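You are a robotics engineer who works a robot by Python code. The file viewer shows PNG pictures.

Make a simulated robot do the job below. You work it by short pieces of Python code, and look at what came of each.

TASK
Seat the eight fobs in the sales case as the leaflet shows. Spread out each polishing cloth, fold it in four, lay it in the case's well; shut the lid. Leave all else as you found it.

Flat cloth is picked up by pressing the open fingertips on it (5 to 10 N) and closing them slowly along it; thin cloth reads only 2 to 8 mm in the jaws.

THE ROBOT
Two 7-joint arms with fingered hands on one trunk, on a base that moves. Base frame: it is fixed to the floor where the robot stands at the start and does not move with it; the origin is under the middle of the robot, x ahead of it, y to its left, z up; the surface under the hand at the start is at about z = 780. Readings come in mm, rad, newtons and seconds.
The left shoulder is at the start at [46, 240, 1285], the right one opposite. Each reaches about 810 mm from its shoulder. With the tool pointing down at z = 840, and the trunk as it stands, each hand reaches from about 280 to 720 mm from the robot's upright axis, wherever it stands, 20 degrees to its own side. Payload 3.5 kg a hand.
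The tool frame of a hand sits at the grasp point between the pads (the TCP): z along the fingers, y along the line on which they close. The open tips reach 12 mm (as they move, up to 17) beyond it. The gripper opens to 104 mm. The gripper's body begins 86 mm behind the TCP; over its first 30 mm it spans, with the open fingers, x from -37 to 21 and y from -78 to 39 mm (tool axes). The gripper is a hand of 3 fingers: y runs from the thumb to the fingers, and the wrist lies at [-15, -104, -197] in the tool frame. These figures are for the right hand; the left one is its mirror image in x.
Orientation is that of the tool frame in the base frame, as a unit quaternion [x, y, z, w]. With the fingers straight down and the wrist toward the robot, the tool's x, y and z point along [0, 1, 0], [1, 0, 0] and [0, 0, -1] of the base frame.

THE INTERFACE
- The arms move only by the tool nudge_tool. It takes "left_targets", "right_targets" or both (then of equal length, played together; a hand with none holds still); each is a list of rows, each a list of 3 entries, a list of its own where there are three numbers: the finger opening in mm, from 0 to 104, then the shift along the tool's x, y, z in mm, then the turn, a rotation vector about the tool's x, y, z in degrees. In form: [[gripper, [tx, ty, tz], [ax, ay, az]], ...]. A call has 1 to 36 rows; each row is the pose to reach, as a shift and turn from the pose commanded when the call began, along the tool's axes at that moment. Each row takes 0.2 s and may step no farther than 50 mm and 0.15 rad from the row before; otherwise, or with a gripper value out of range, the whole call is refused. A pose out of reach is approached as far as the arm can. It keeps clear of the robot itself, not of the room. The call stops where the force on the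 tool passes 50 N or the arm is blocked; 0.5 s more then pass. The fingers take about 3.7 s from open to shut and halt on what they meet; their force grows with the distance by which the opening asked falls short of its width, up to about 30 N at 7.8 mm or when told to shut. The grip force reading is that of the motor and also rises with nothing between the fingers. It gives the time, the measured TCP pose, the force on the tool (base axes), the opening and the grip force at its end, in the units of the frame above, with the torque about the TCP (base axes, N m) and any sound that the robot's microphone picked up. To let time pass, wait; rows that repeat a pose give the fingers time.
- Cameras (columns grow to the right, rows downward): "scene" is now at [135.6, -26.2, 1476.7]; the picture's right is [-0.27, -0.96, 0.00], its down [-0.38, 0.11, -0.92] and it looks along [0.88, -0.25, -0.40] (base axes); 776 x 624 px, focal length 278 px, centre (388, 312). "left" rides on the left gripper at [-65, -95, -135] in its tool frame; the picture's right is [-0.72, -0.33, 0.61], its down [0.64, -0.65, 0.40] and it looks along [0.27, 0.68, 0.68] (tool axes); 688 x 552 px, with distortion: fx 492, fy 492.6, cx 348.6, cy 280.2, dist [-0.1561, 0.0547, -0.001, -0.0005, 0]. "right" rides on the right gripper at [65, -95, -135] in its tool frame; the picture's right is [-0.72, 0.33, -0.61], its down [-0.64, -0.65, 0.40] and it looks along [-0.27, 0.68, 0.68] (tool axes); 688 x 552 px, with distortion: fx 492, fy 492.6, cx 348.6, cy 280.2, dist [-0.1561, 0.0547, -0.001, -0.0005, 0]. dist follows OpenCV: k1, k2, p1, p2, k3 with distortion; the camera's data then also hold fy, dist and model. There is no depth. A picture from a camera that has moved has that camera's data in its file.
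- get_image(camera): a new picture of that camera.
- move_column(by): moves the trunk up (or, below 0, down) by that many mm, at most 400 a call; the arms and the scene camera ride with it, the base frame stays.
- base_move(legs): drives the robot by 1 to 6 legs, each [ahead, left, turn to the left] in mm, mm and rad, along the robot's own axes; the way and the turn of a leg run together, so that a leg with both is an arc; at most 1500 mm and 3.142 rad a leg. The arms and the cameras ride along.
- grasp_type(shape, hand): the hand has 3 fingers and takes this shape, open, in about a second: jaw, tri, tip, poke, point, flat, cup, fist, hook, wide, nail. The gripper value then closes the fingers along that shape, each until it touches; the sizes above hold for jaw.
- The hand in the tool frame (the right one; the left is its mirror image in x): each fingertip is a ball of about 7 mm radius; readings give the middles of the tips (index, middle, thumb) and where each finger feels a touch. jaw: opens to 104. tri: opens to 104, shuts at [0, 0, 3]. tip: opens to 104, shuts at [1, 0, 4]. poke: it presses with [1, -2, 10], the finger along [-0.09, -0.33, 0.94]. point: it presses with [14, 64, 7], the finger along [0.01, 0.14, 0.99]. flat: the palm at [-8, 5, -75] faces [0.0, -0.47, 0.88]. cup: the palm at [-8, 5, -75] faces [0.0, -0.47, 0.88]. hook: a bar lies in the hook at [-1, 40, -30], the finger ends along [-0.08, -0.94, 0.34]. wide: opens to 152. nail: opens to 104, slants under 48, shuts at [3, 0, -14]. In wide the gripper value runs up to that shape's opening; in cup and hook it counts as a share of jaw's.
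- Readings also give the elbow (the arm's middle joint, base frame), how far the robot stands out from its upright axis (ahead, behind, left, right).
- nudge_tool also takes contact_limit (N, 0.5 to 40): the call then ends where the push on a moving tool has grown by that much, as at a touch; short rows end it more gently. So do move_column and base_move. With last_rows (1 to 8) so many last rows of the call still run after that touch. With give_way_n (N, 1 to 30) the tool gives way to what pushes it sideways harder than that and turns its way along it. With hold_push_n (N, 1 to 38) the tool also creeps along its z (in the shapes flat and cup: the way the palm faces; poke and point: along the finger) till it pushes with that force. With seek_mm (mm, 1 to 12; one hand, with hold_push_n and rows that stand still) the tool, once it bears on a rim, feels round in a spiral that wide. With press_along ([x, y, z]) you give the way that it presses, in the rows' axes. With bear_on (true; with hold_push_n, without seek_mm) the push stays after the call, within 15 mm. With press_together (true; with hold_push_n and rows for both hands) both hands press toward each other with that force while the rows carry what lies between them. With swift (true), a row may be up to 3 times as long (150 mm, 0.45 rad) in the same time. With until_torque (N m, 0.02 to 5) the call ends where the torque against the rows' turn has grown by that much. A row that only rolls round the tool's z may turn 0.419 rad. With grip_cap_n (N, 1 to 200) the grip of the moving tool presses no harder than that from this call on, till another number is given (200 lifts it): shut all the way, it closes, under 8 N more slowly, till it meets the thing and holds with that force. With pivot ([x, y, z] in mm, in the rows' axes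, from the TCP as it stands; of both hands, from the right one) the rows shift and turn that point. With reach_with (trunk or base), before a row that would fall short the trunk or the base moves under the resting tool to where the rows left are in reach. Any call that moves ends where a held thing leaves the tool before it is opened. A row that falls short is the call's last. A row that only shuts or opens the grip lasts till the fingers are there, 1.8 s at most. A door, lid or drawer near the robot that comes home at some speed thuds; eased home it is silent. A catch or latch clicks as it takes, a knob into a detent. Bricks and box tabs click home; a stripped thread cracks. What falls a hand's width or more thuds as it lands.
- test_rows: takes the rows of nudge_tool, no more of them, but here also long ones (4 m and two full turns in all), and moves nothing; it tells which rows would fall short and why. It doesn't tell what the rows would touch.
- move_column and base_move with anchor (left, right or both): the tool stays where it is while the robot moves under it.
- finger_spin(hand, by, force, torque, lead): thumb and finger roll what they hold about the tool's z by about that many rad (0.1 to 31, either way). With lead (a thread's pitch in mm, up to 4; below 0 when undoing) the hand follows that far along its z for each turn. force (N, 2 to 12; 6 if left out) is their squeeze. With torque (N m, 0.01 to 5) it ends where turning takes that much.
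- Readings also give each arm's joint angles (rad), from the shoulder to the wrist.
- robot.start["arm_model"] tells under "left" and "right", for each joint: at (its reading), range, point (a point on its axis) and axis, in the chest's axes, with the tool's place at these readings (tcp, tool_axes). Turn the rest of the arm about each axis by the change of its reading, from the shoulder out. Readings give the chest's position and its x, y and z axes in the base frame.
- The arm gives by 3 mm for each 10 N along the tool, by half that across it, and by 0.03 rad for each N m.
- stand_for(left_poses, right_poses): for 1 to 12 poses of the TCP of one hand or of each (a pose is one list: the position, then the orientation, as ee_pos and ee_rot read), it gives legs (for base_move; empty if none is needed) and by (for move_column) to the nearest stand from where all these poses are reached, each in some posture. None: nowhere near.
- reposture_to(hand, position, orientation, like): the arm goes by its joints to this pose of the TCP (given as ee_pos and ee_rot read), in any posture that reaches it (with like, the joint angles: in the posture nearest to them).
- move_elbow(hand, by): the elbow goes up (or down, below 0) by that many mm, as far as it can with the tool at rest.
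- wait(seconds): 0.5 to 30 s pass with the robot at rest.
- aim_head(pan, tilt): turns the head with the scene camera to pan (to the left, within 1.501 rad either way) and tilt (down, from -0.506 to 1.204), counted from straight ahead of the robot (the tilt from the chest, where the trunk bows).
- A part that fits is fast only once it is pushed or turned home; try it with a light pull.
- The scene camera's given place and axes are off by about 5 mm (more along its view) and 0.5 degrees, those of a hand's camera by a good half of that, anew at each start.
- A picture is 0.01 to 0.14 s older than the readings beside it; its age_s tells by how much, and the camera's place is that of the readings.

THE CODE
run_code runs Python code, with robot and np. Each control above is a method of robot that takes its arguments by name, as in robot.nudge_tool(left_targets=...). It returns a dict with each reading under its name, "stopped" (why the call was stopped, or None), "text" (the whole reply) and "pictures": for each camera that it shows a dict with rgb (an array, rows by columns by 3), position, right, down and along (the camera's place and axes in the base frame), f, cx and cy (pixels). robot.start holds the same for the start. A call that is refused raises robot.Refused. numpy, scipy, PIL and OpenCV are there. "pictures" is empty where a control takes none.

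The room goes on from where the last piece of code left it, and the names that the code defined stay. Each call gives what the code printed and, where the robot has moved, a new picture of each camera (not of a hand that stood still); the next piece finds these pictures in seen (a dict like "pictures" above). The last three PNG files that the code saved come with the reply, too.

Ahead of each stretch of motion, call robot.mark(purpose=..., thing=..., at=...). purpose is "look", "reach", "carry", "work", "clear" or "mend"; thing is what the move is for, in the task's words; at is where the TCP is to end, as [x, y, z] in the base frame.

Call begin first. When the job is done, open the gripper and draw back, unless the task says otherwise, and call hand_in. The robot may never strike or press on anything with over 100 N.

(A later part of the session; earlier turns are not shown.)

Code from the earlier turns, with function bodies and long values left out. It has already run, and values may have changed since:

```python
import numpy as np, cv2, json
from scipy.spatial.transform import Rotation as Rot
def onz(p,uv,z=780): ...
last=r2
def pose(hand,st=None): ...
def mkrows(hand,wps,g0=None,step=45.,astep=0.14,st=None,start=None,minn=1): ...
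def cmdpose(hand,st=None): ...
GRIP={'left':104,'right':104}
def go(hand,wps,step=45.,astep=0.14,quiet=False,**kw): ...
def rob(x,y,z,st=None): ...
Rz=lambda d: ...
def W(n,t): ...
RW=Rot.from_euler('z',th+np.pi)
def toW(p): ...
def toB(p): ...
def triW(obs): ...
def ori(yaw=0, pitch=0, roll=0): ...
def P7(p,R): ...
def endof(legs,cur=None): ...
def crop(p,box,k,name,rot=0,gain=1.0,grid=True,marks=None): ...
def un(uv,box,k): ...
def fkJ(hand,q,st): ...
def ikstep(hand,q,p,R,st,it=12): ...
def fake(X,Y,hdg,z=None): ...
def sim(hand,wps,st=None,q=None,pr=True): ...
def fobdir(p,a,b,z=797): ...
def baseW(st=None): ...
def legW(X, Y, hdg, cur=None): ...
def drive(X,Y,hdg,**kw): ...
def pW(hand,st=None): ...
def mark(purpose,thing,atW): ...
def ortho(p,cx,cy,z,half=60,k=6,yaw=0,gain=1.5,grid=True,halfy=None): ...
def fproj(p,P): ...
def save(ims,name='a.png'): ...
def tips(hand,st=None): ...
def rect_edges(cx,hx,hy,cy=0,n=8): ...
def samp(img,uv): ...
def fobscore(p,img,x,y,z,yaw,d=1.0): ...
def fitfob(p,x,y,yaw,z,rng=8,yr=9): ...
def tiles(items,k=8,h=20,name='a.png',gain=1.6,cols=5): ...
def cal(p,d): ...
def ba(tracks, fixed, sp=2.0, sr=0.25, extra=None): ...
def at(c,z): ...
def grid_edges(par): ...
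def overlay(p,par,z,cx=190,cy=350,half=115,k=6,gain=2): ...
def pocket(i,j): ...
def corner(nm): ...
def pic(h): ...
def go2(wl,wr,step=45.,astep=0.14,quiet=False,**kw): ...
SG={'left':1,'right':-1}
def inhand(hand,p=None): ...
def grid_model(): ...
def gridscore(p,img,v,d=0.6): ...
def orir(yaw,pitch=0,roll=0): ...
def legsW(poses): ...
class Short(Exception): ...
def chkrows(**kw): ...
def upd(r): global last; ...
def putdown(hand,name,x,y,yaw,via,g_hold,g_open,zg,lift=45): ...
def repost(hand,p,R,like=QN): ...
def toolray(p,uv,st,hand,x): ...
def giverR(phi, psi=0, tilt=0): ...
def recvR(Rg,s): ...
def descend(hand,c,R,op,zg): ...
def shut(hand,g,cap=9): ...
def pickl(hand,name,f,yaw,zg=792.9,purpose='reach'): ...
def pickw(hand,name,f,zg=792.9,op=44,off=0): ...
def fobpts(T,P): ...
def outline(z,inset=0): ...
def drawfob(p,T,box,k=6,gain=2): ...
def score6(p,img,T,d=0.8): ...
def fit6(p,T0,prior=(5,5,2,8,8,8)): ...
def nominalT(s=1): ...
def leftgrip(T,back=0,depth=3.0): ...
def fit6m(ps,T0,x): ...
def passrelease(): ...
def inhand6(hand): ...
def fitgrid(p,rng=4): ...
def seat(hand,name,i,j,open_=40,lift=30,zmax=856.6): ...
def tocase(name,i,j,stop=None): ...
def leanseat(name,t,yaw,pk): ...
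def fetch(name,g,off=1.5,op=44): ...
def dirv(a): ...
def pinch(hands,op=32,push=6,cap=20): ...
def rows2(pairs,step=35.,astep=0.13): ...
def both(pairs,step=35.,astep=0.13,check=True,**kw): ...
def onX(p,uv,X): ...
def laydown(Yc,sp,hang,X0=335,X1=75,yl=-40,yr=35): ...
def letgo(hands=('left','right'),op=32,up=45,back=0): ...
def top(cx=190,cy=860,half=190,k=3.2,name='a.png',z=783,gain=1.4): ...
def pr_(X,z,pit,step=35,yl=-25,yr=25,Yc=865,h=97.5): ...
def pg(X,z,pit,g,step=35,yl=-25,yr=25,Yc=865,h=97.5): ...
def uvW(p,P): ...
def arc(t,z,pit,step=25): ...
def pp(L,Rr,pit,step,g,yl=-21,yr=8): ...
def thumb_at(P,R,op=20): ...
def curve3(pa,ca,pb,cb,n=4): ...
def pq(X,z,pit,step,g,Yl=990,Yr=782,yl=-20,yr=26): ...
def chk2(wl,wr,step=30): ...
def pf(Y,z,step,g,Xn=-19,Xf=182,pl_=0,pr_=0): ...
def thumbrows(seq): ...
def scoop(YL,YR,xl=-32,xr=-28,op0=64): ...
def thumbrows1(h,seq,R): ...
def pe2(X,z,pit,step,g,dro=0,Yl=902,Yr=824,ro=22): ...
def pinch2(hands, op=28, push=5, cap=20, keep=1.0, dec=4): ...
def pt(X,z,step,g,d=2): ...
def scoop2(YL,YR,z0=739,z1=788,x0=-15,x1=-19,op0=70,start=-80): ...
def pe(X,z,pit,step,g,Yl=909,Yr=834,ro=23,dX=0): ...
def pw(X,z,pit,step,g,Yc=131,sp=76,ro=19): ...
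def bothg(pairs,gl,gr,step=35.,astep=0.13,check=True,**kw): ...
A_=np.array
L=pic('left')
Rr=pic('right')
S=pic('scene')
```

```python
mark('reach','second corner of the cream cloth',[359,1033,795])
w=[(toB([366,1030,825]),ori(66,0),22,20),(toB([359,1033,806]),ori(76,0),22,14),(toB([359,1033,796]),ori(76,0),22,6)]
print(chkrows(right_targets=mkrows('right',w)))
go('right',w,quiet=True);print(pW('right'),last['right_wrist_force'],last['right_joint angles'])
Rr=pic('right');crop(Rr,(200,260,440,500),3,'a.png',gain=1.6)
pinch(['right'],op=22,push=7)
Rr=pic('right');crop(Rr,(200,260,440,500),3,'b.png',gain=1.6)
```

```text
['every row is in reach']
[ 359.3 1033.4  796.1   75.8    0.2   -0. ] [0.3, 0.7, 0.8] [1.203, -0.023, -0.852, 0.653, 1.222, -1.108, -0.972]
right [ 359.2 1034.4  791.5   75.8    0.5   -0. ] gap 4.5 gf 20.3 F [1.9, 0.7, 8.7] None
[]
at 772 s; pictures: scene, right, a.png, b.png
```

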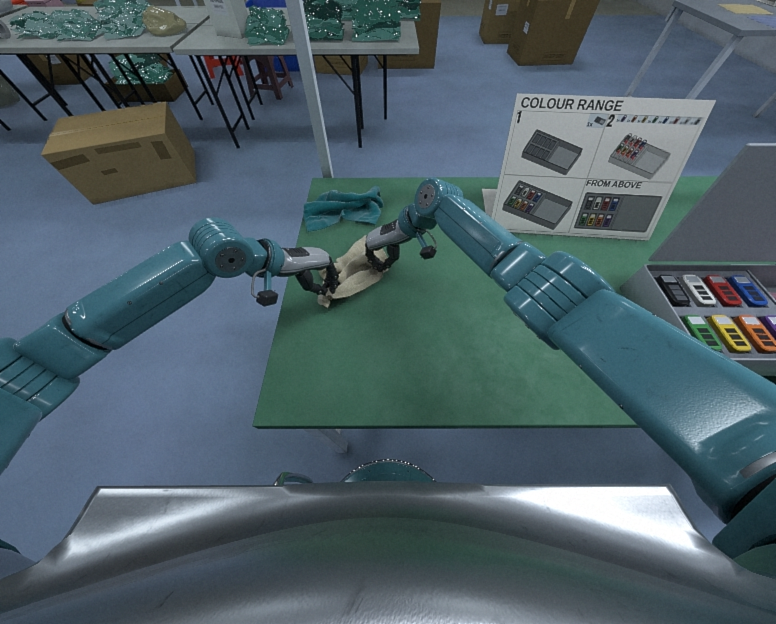

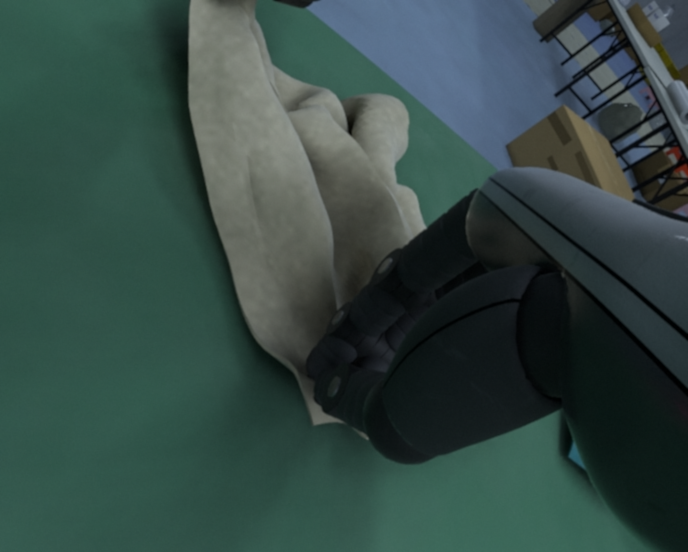

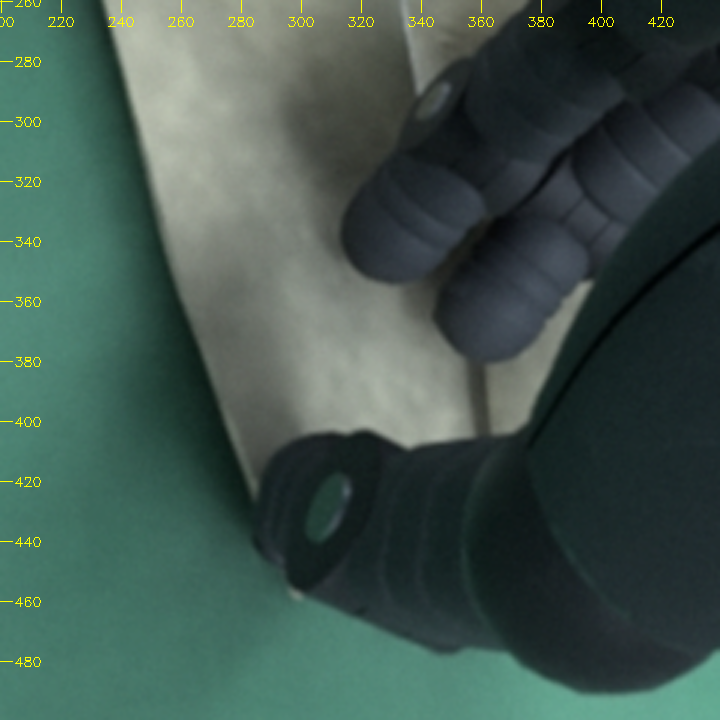

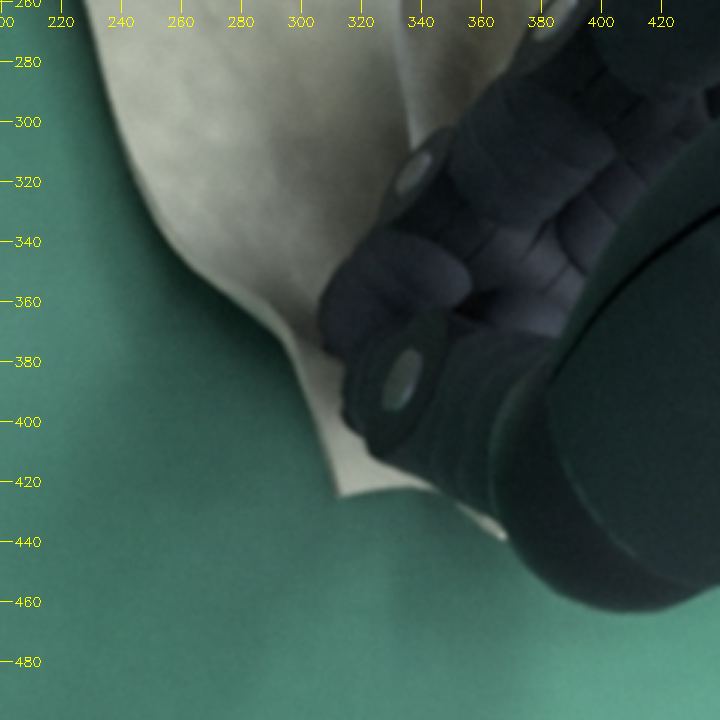

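```python
mark('work','cream cloth (spread out)',[340,1000,880])
bothg([(A_([262,1153,845.]),ori(-46,4,-5),A_([358,1033,812.]),ori(74,0),10),(A_([280,1145,880.]),ori(-52,4,-3),A_([345,1012,865.]),ori(60,2),20)],0,0)
S=pic('scene');crop(S,(290,200,450,320),6,'a.png',gain=1.3)
```

```text
t 773.0 stopped stopped in row 4 (right hand): the held thing left the tool; the commanded pose is now the measured one | base [1615.6, -598.8, -2.861] chest [1561.3, -614.2, 1167.7]
left [1156.3, -861.7, 851.4] [-0.491, 0.869, 0.049, 0.018] F [-0.2, 0.0, -0.3] gap 4.2 gf 20.0 q [0.949, 0.744, -0.944, 1.827, 1.087, -1.018, 0.059] el [1486.0, -1080.0, 1009.0]
right [1034.9, -768.6, 817.6] [1.0, -0.017, 0.002, -0.003] F [0.3, 0.3, 0.2] gap 0.0 gf 8.3 q [1.175, 0.052, -0.862, 0.859, 1.157, -1.143, -0.766] el [1221.0, -467.0, 1021.0]
  >> left joints allow a turn about the tool's z of: [2.793, -1.571]
  >> right joints allow a turn about the tool's z of: [2.094, -0.175]
  >> stopped in row 4 (right hand): the held thing left the tool; the commanded pose is now the measured one
Traceback (most recent call last):
  File "code191", line 2, in <module>
    bothg([(A_([262,1153,845.]),ori(-46,4,-5),A_([358,1033,812.]),ori(74,0),10),(A_([280,1145,880.]),ori(-52,4,-3),A_([345,1012,865.]),ori(60,2),20)],0,0)
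    ~~~~~^^^^^^^^^^^^^^^^^^^^^^^^^^^^^^^^^^^^^^^^^^^^^^^^^^^^^^^^^^^^^^^^^^^^^^^^^^^^^^^^^^^^^^^^^^^^^^^^^^^^^^^^^^^^^^^^^^^^^^^^^^^^^^^^^^^^^^^^^^^^^^^^^
  File "code189", line 11, in bothg
    upd(robot.nudge_tool(left_targets=r['left'],right_targets=r['right'],**kw))
    ~~~^^^^^^^^^^^^^^^^^^^^^^^^^^^^^^^^^^^^^^^^^^^^^^^^^^^^^^^^^^^^^^^^^^^^^^^^
  File "code47", line 6, in upd
    show(r);raise Short('fell short')
            ^^^^^^^^^^^^^^^^^^^^^^^^^
Short: fell short
at 773 s; pictures: scene, right, left
```

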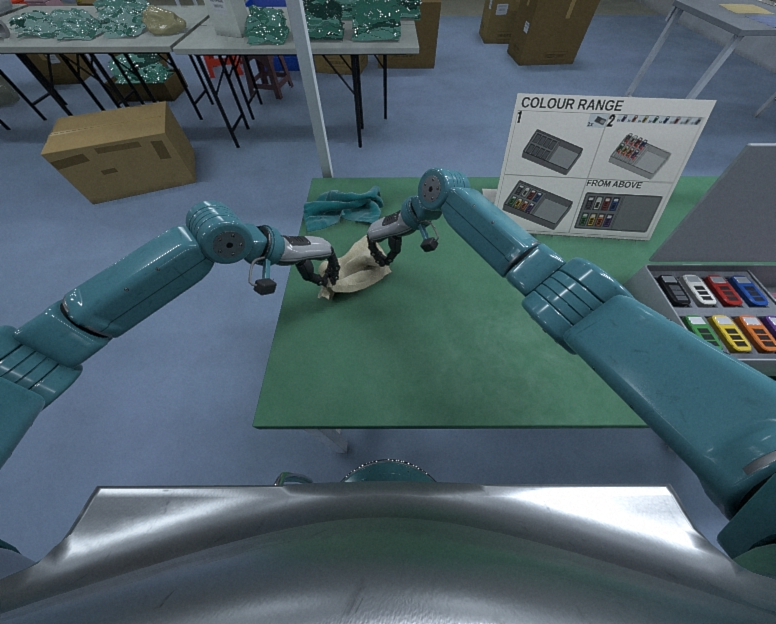

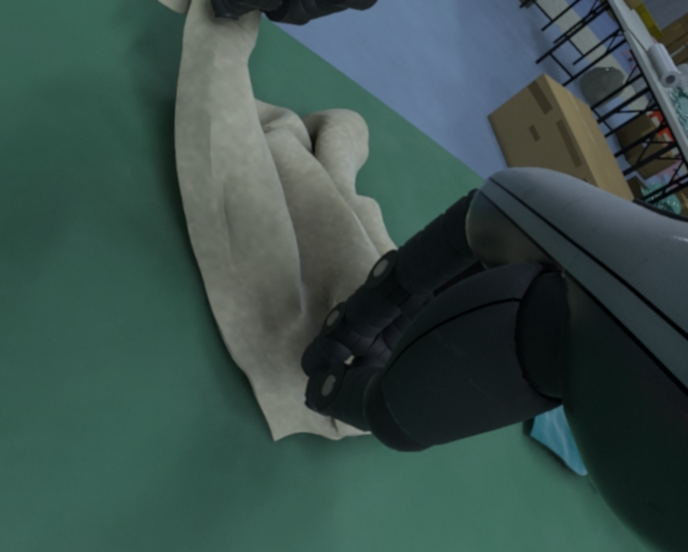

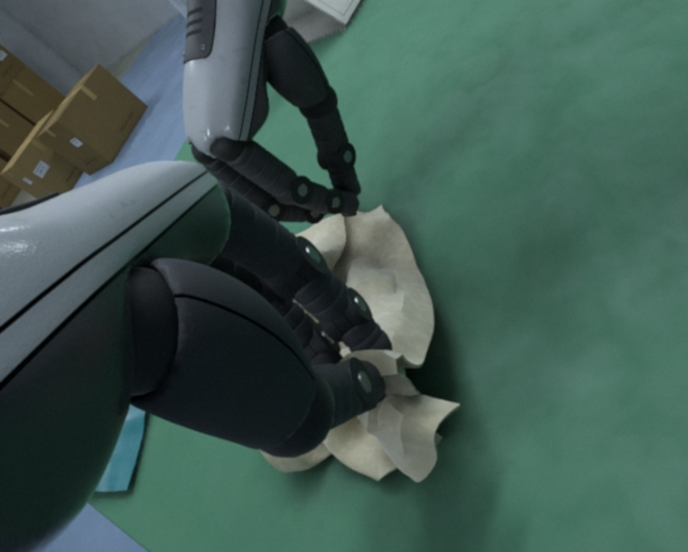

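```python
L=pic('left');Rr=pic('right');S=pic('scene')
print(pW('left'),pW('right'))
print(triW([(Rr,(274,441)),(L,(382,205))]),toW(onz(Rr,(274,441),783)))
save([ortho(Rr,345,1060,783,70,6,gain=1.8),ortho(L,345,1060,783,70,6,gain=1.4)],'a.png')
crop(L,(240,180,480,500),3,'b.png',gain=1.6)
```

```text
[ 265.5 1151.6  851.4  -47.2    3.9   -4.6] [ 355.9 1028.2  817.6   71.8   -0.3    0.2]
(array([ 356.1, 1011.1,  779.5]), [0.3, 0.3]) [ 354.6 1010.2  783. ]
at 773 s; pictures: a.png, b.png
```

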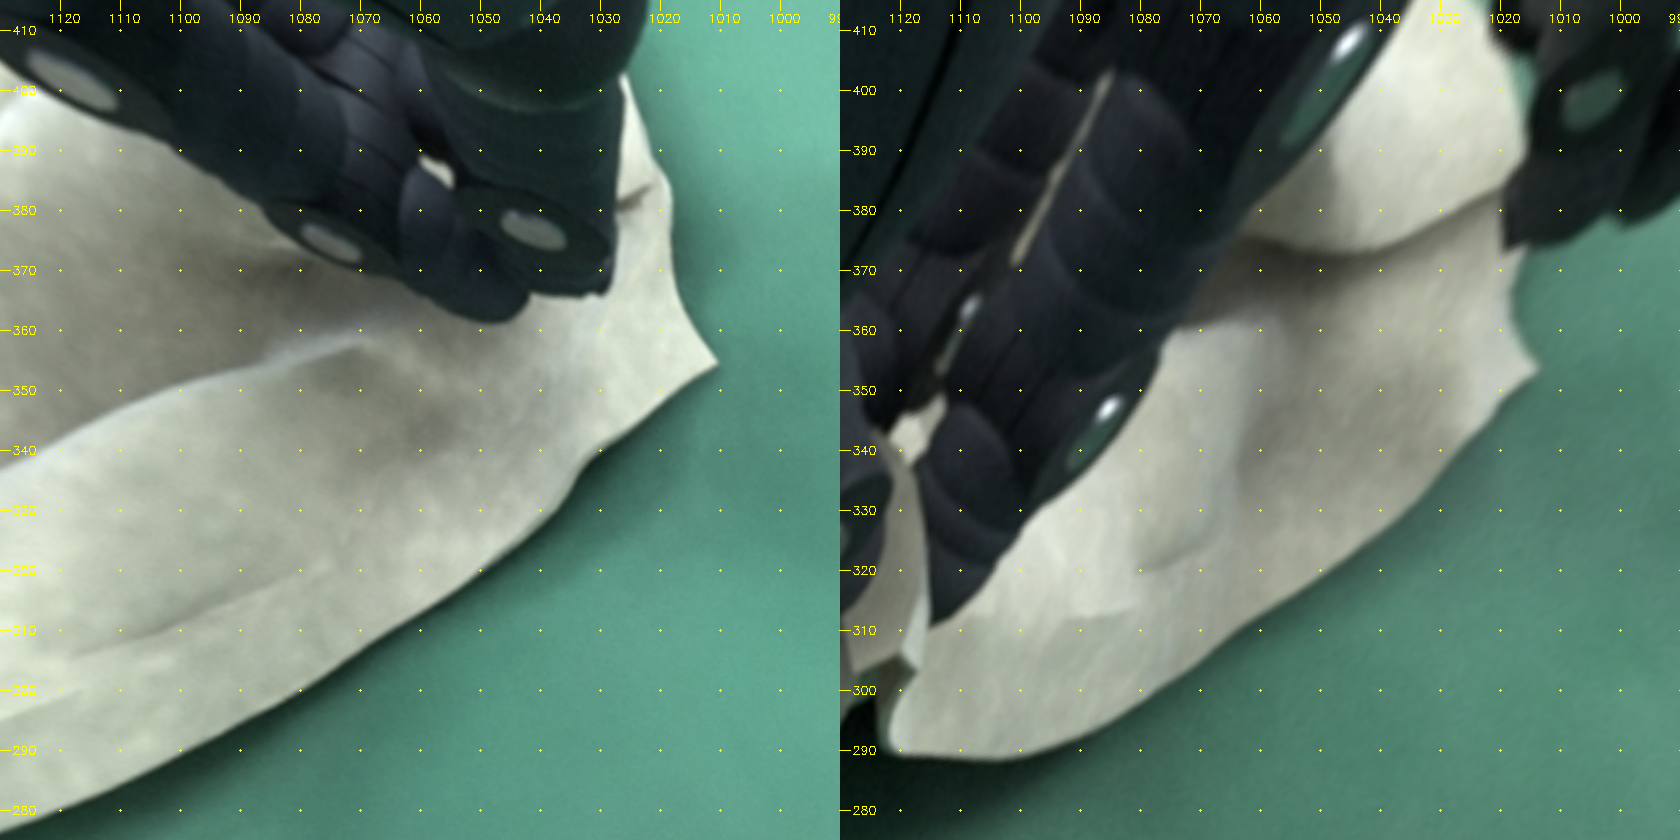

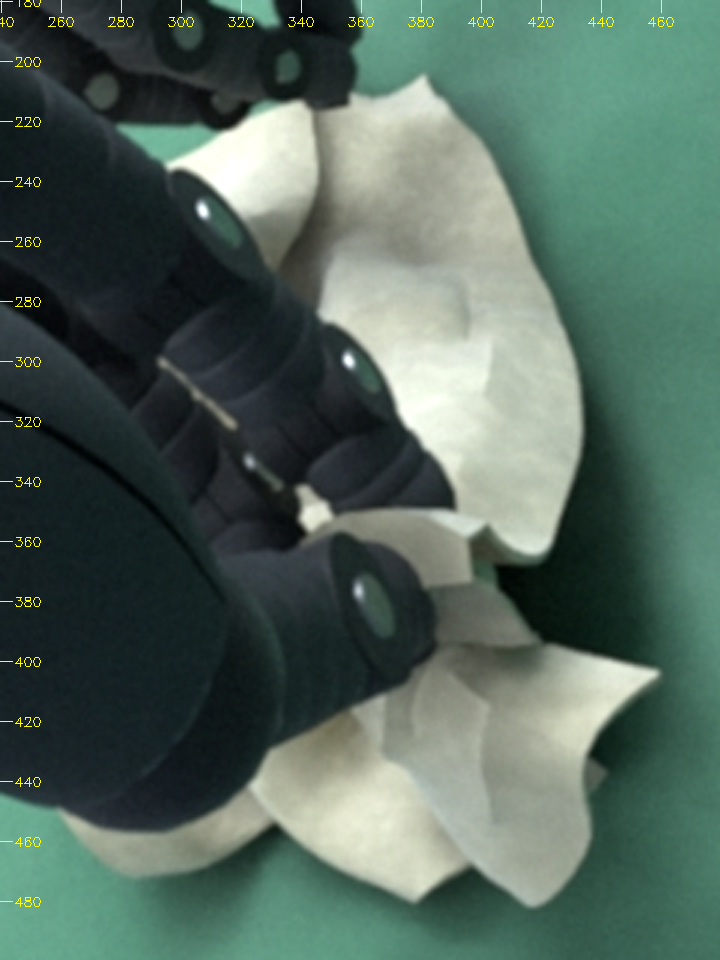

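```python
mark('mend','second corner of the cream cloth',[351,1049,793])
GRIP['right']=30
bothg([(A_([268,1149,845.]),ori(-47,4,-5),A_([352,1042,817.]),ori(77,0),8),(A_([272,1145,838.]),ori(-47,4,-5),A_([351,1049,806.]),ori(80,0),8),(A_([272,1145,838.]),ori(-47,4,-5),A_([351,1049,796.]),ori(80,0),5)],0,30)
Rr=pic('right');crop(Rr,(200,260,440,500),3,'a.png',gain=1.6)
L=pic('left');crop(L,(280,150,460,330),4,'b.png',gain=1.6)
```

```text
left [ 272.4 1144.8  838.1  -47.2    4.2   -4.9] gap 4.2 F [-0.1  0.6 -0.2] q [0.941, 0.709, -0.955, 1.773, 1.079, -0.986, 0.033]
right [ 350.8 1049.1  795.8   79.8   -0.1   -0.1] gap 30.1 F [-0.3 -0.   0.8] q [1.241, -0.047, -0.962, 0.609, 1.333, -1.094, -1.021]
at 775 s; pictures: scene, right, left, a.png, b.png
```

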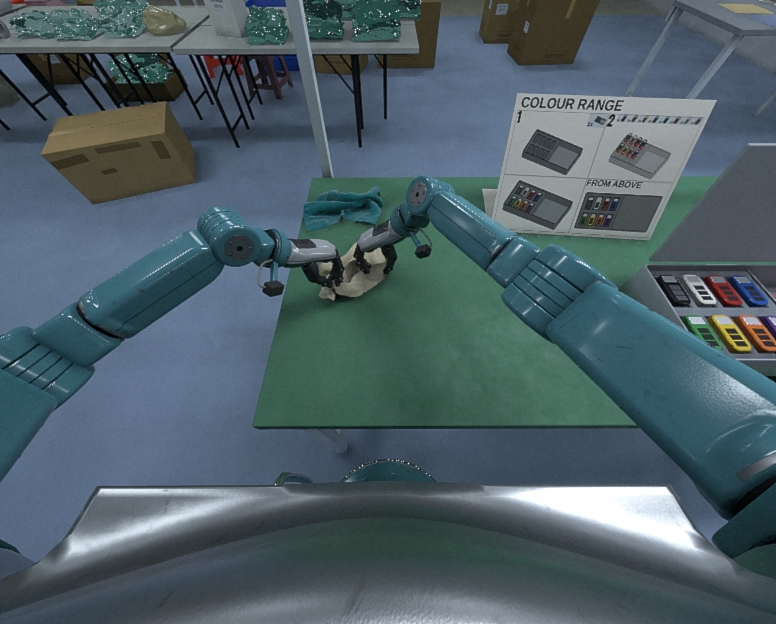

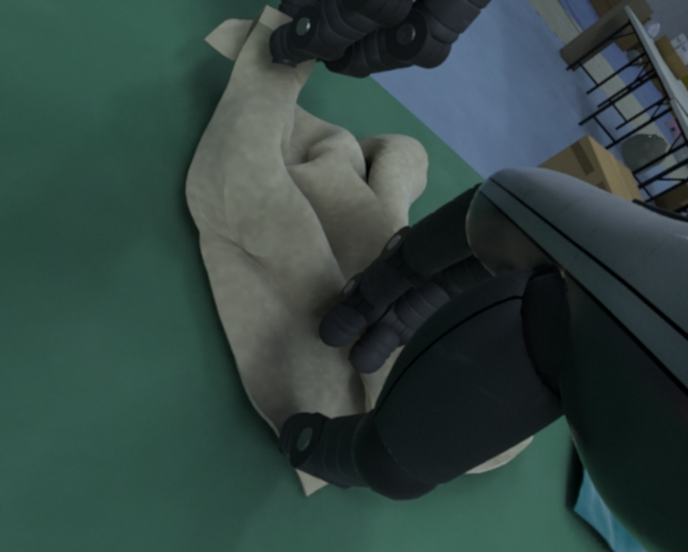

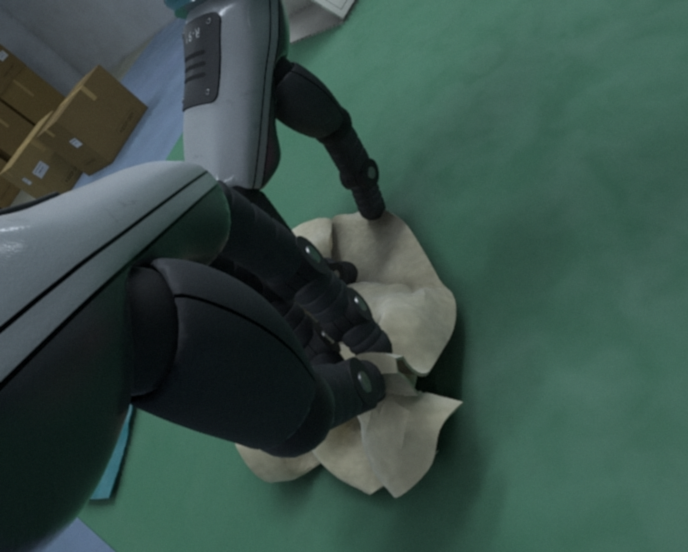

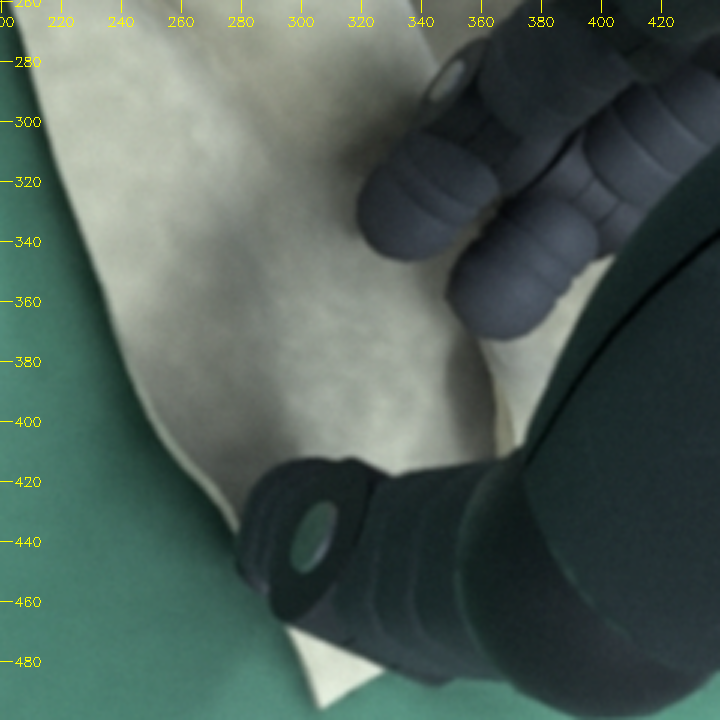

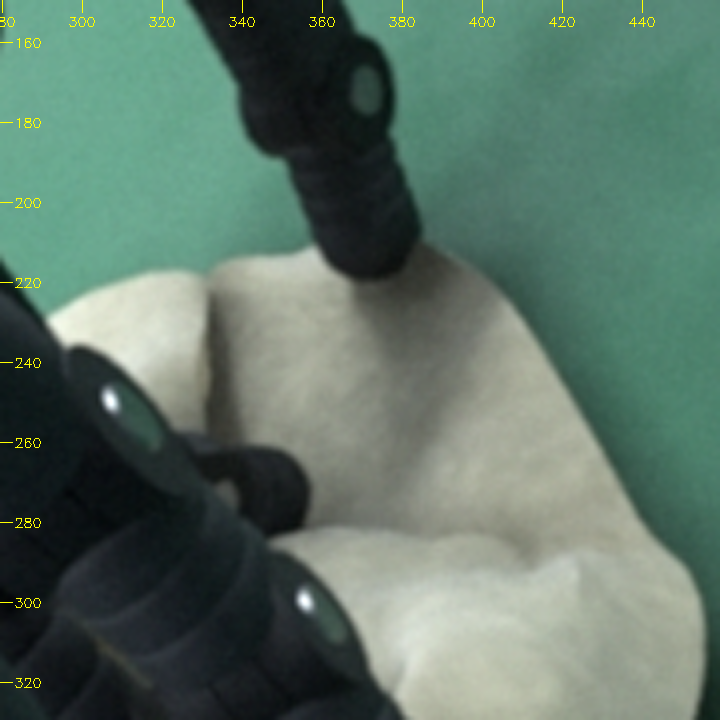

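```python
pinch(['right'],op=30,push=7)
Rr=pic('right');crop(Rr,(200,260,440,500),3,'a.png',gain=1.6)
L=pic('left');crop(L,(280,150,460,330),4,'b.png',gain=1.6)
```

```text
right [ 352.2 1049.8  791.9   79.7    0.2   -0.4] gap 7.0 gf 19.8 F [-0.8, -0.2, 7.5] None
[]
at 779 s; pictures: scene, right, a.png, b.png
```

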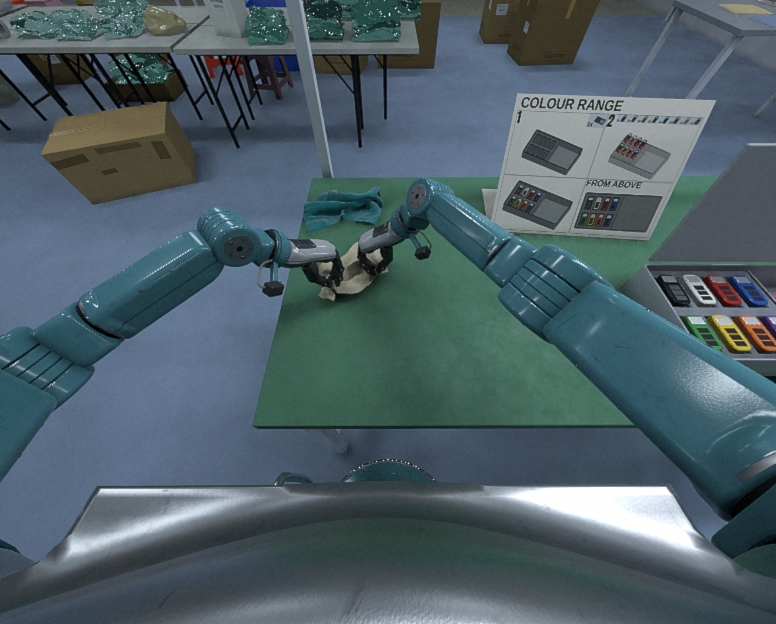

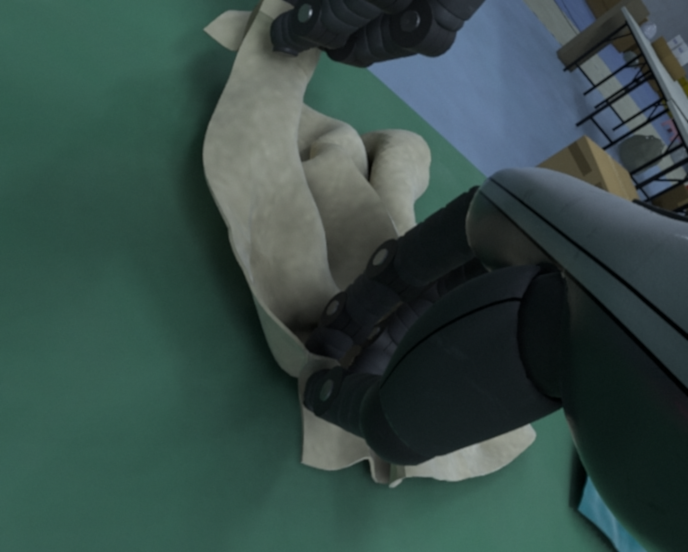

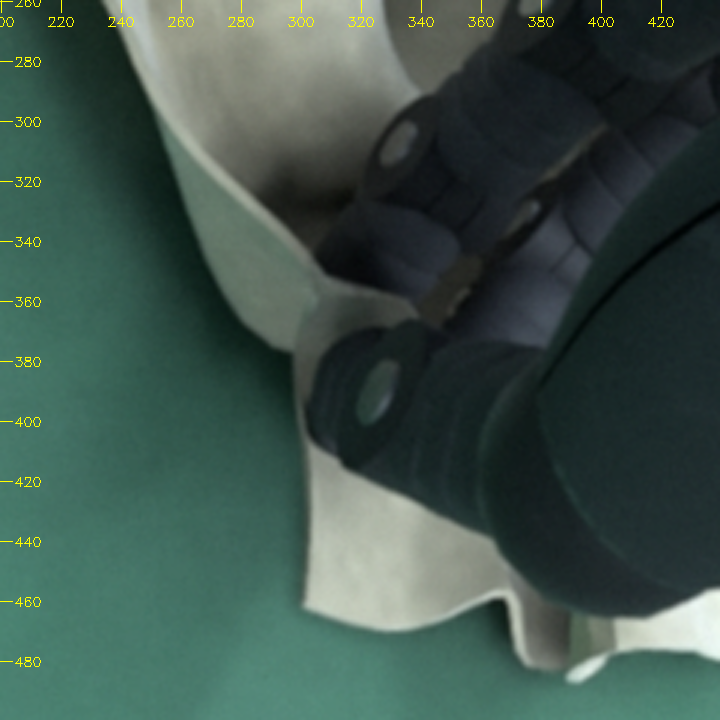

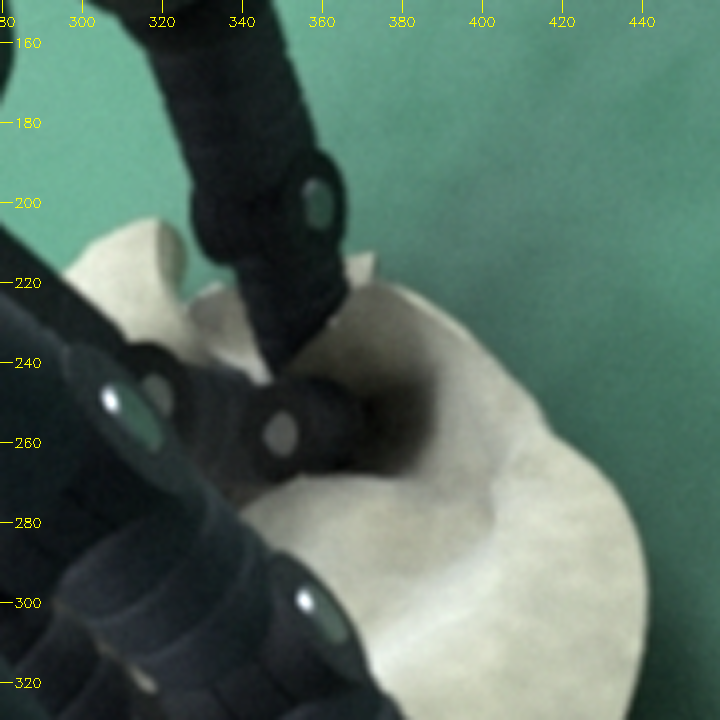

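```python
def oriL(yaw,lean=0,side=0,pitch=0):
    return RW*Rot.from_euler('y',-lean,degrees=True)*Rot.from_euler('x',side,degrees=True)*RW.inv()*ori(yaw,pitch)
mark('work','cream cloth (spread out)',[340,1020,1060])
prs=[(A_([273,1144,845.]),ori(-47,4,-5),A_([351,1048,815.]),ori(77,0),10),(A_([295,1135,895.]),oriL(-55,6),A_([343,1005,885.]),oriL(60,6),22),(A_([335,1100,1060.]),oriL(-60,22),A_([335,950,1060.]),oriL(46,22),30)]
bothg(prs,0,0)
S=pic('scene');crop(S,(280,120,500,330),4,'a.png',gain=1.3)
```

```text
left [ 335.7 1098.7 1060.   -61.9   10.5   18.8] gap 3.8 F [-0.4 -3.7 -0.7] q [1.4, 0.532, -0.899, 1.778, 1.073, -1.264, -0.101]
right [ 335.6  949.6 1057.4   48.5   15.   -15.9] gap 5.6 F [-0.1  2.6 -0.1] q [1.342, 0.527, -0.881, 1.869, 0.869, -1.293, 0.182]
at 782 s; pictures: scene, right, left, a.png
```

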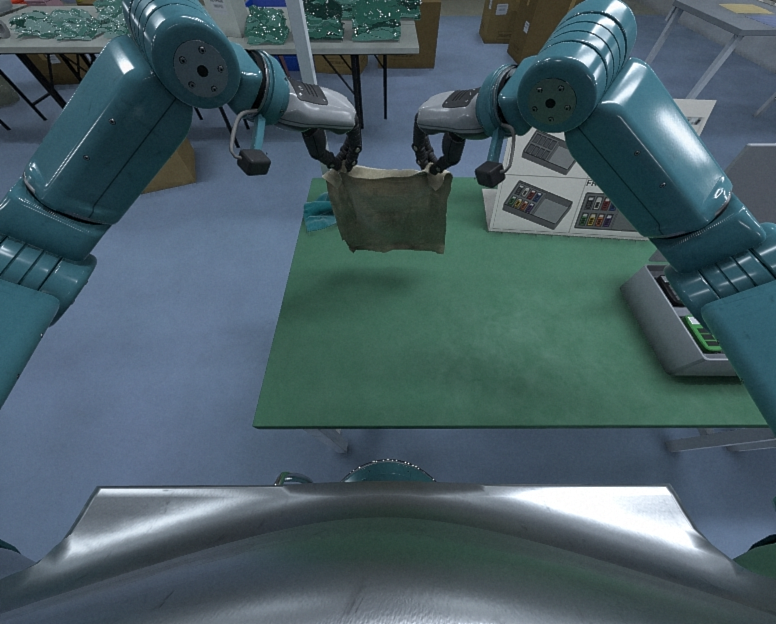

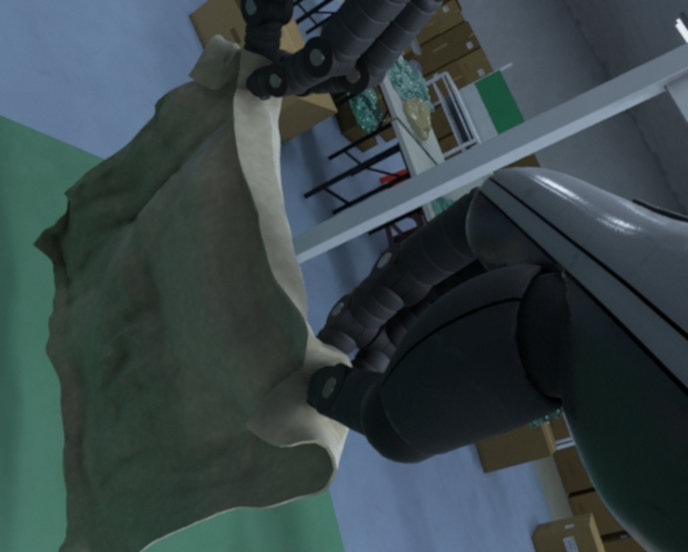

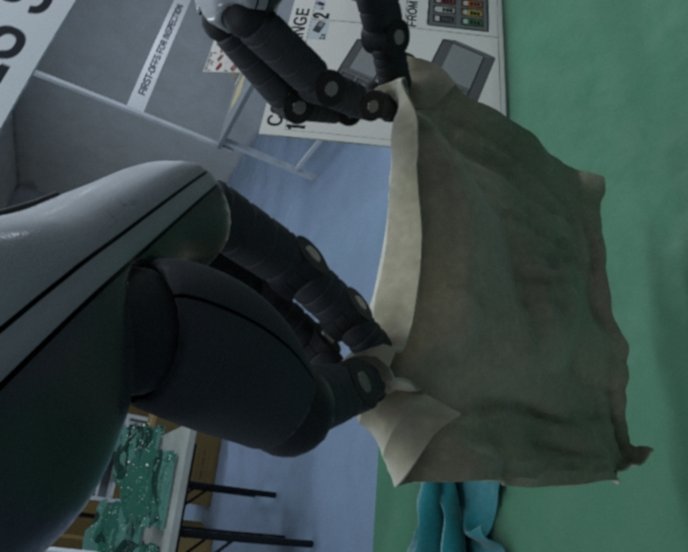

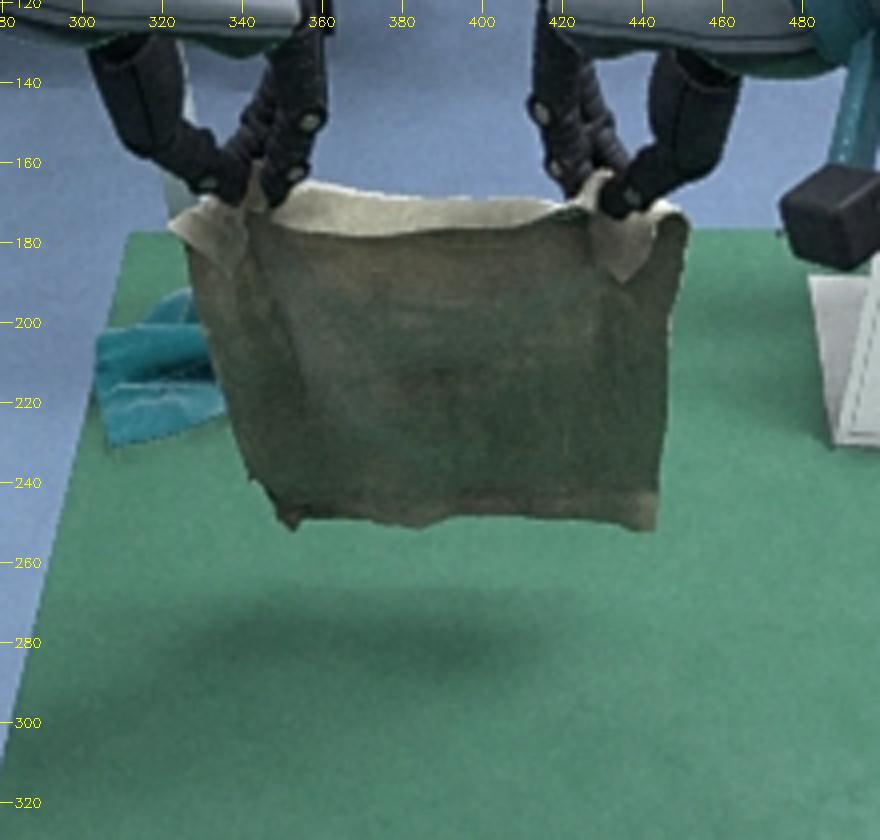

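```python
L=pic('left');Rr=pic('right');S=pic('scene')
print(triW([(L,(652,450)),(Rr,(34,244))]),triW([(L,(652,450)),(S,(352.5,252))]))
print(triW([(L,(604,177)),(S,(443,252))]))
print(triW([(L,(617,483)),(Rr,(66,193))]))
print(triW([(L,(629,345)),(Rr,(47,348))]))
crop(L,(560,380,688,510),6,'a.png',gain=2.2);crop(Rr,(10,160,140,290),6,'b.png',gain=2.2)
```

```text
(array([ 348.3, 1099.7,  852.3]), [0.4, 0.4]) (array([ 346.1, 1100.3,  857.7]), [0.2, 0.2])
(array([347.7, 898.1, 852.7]), [1.7, 1.7])
(array([ 350.2, 1120.6,  890. ]), [0.7, 0.7])
(array([ 357.4, 1029.6,  844.2]), [0.1, 0.1])
at 785 s; pictures: a.png, b.png
```

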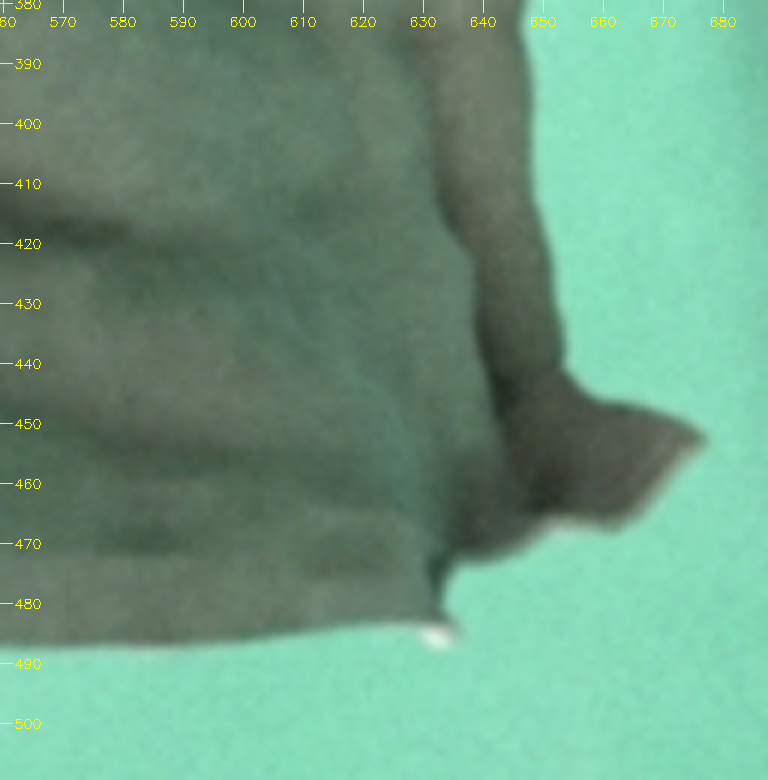

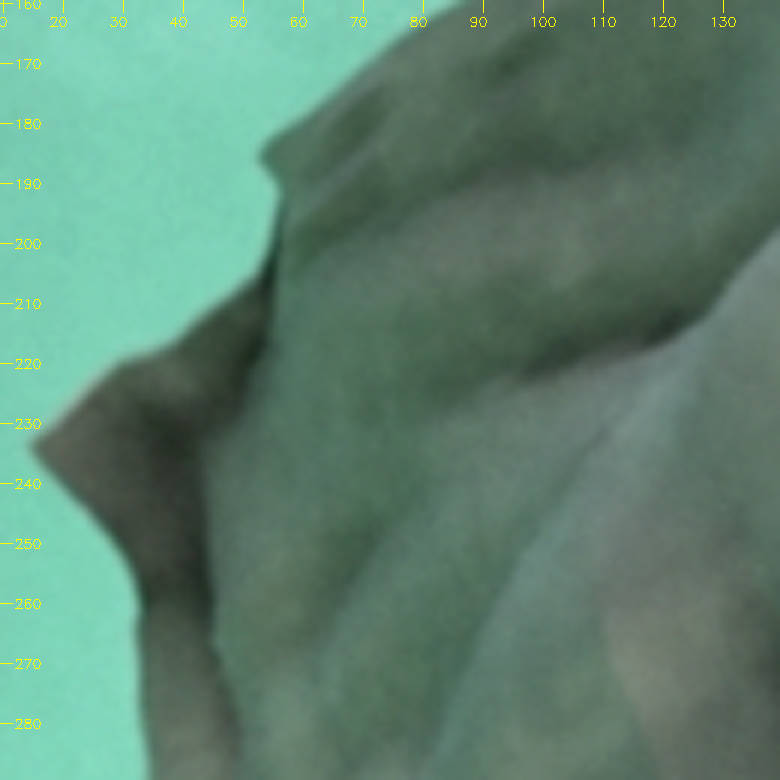

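```python
def pc(X,z,lean,step,g=0,Yl=1098,Yr=951,yl=-60,yr=46): return (A_([X,Yl,z],float),oriL(yl,lean),A_([X,Yr,z],float),oriL(yr,lean),step,g)
mark('work','cream cloth (spread out)',[138,1025,800])
prs=[pc(375,1052,24,15),pc(395,1030,25,14),pc(383,1010,22,12),pc(350,991,18,16),pc(315,972,14,18),pc(160,823,2,22),pc(138,800,0,12)]
r=rows2(prs);print(len(r['left']),chkrows(left_targets=r['left'],right_targets=r['right']))
both(prs)
S=top(240,1010,170,3.0)
```

```text
27 ['every row is in reach']
left [ 139.1 1097.7  798.3  -60.     0.3    0.4] gap 3.8 F [ 0.9 -2.8  0.3] q [0.775, 0.728, -1.108, 2.154, 0.754, -1.075, 0.183]
right [137.6 950.5 799.1  45.7  -0.3   0.1] gap 5.6 F [0.5 2.4 0.5] q [0.721, 0.703, -1.094, 2.215, 0.548, -1.187, 0.473]
at 791 s; pictures: scene, right, left, a.png
```

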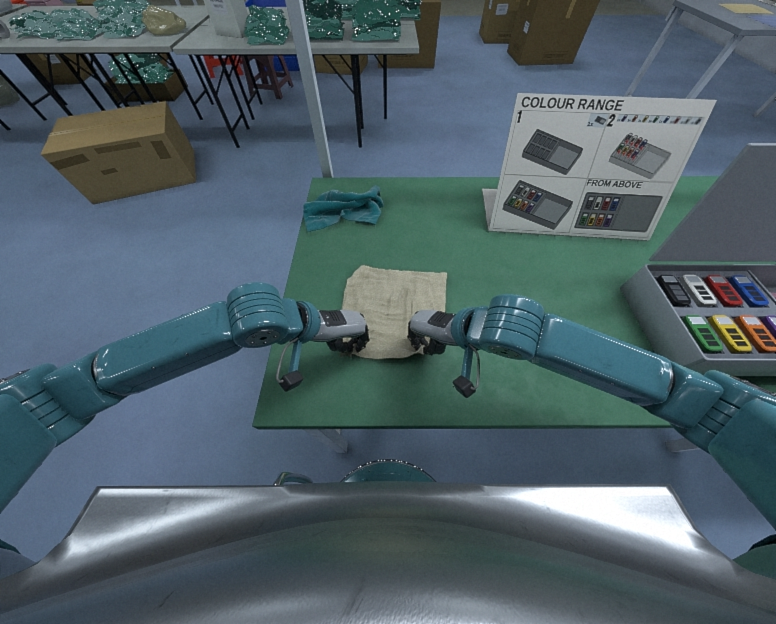

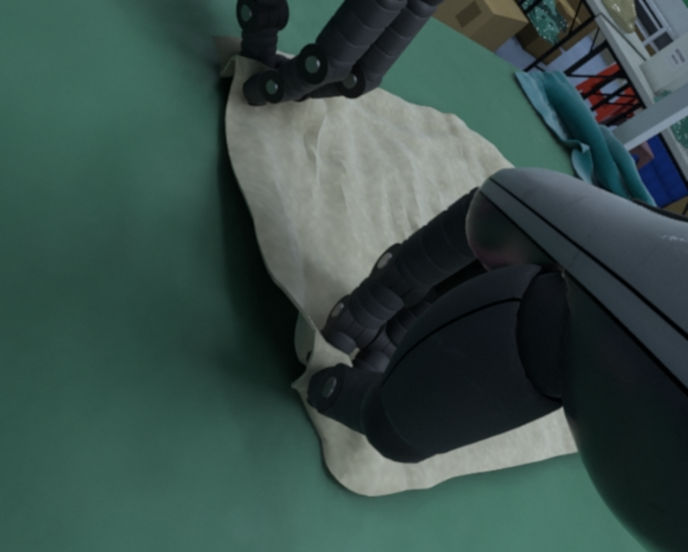

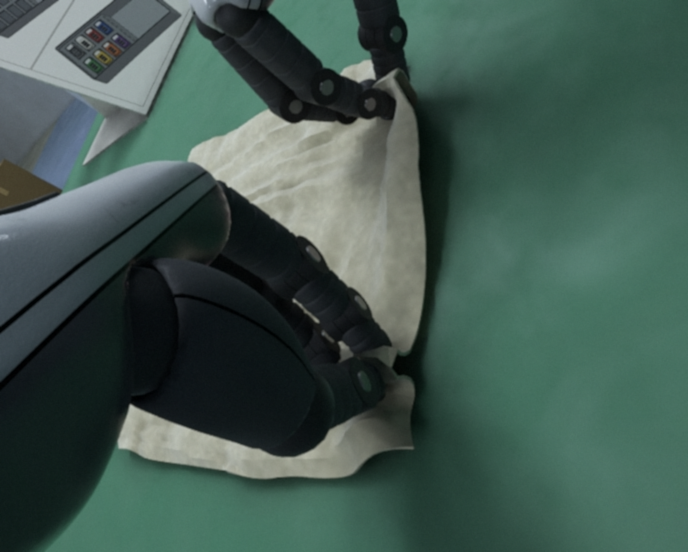

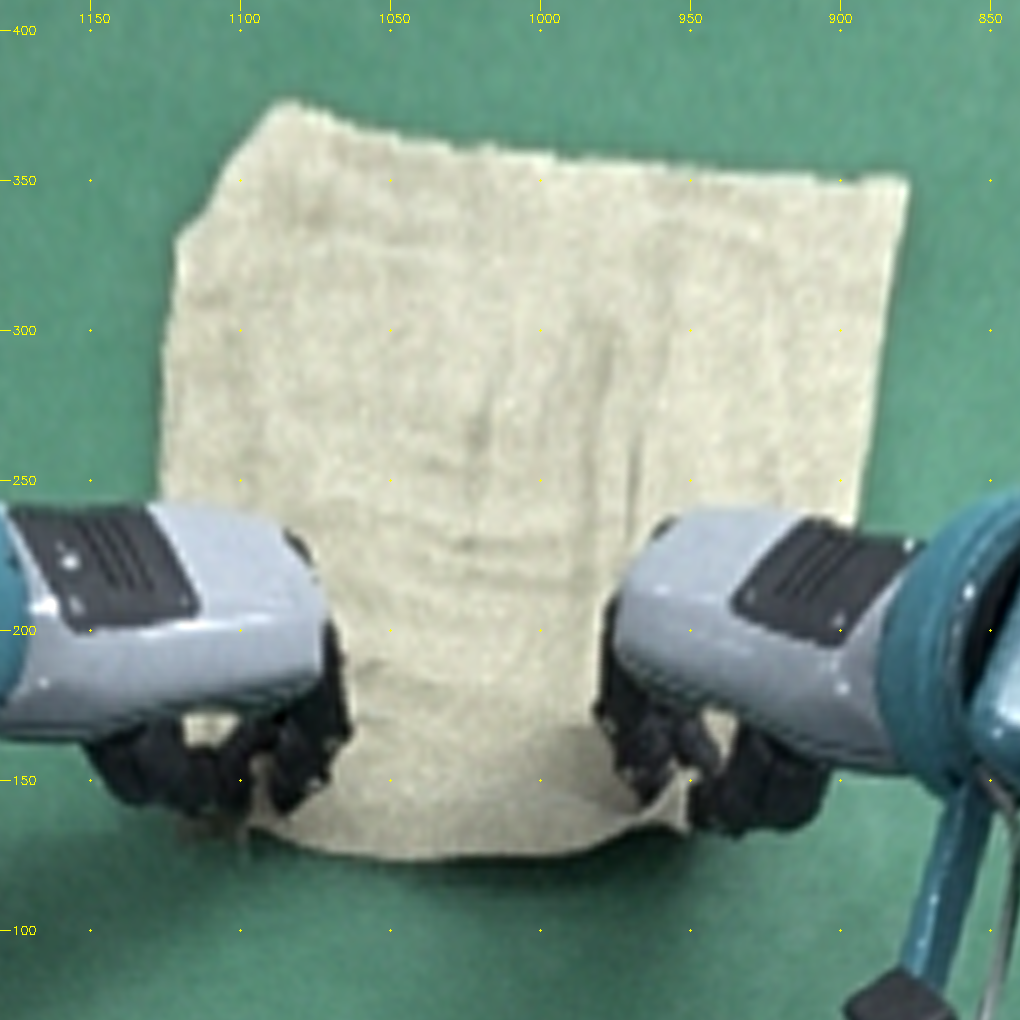

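```python
def unpinch(hands,op=34,push=3,keep=1.0):
    kw={};gs=[0,0]+list(range(10,op+1,4))+[op]
    for h in hands:
        p,R=pose(h);yh=R.apply([0,1,0]);yh[2]=0;yh=R.inv().apply(yh/np.linalg.norm(yh))
        kw[h+'_targets']=[[float(g),list(map(float,-yh*keep*max(g-5,0)/2)),[0,0,0]] for g in gs];GRIP[h]=op
    upd(robot.nudge_tool(hold_push_n=push,**kw))
    for h in hands: print(h,pW(h),'gap',last[h+'_finger_gap'],'F',last[h+'_wrist_force'])
mark('clear','cream cloth',[130,1025,860])
unpinch(['left','right'])
L=pic('left');Rr=pic('right')
pl,pr=pW('left')[:3],pW('right')[:3]
both([(pl+[0,0,18],None,pr+[0,0,18],None,10,34),(A_([170,1125,880.]),ori(-68,0),A_([135,925,880.]),ori(58,0),30,40)])
S=top(240,1010,170,3.0)
```

```text
left [ 132.4 1110.8  799.   -59.9    0.3    0.4] gap 31.8 F [-0.2, -0.2, 0.3]
right [127.7 940.1 799.2  45.7  -0.4   0. ] gap 32.9 F [-0.2, 0.1, -0.2]
left [ 170.2 1125.   880.   -67.8   -0.     0. ] gap 38.5 F [ 0.3 -0.1 -0.5] q [0.99, 0.796, -1.004, 2.136, 1.162, -1.173, -0.037]
right [133.6 925.  880.3  58.5   0.3  -0.3] gap 38.8 F [-0.5 -0.8 -0.4] q [0.899, 0.84, -0.988, 2.334, 0.958, -1.22, 0.246]
at 795 s; pictures: scene, right, left, a.png
```

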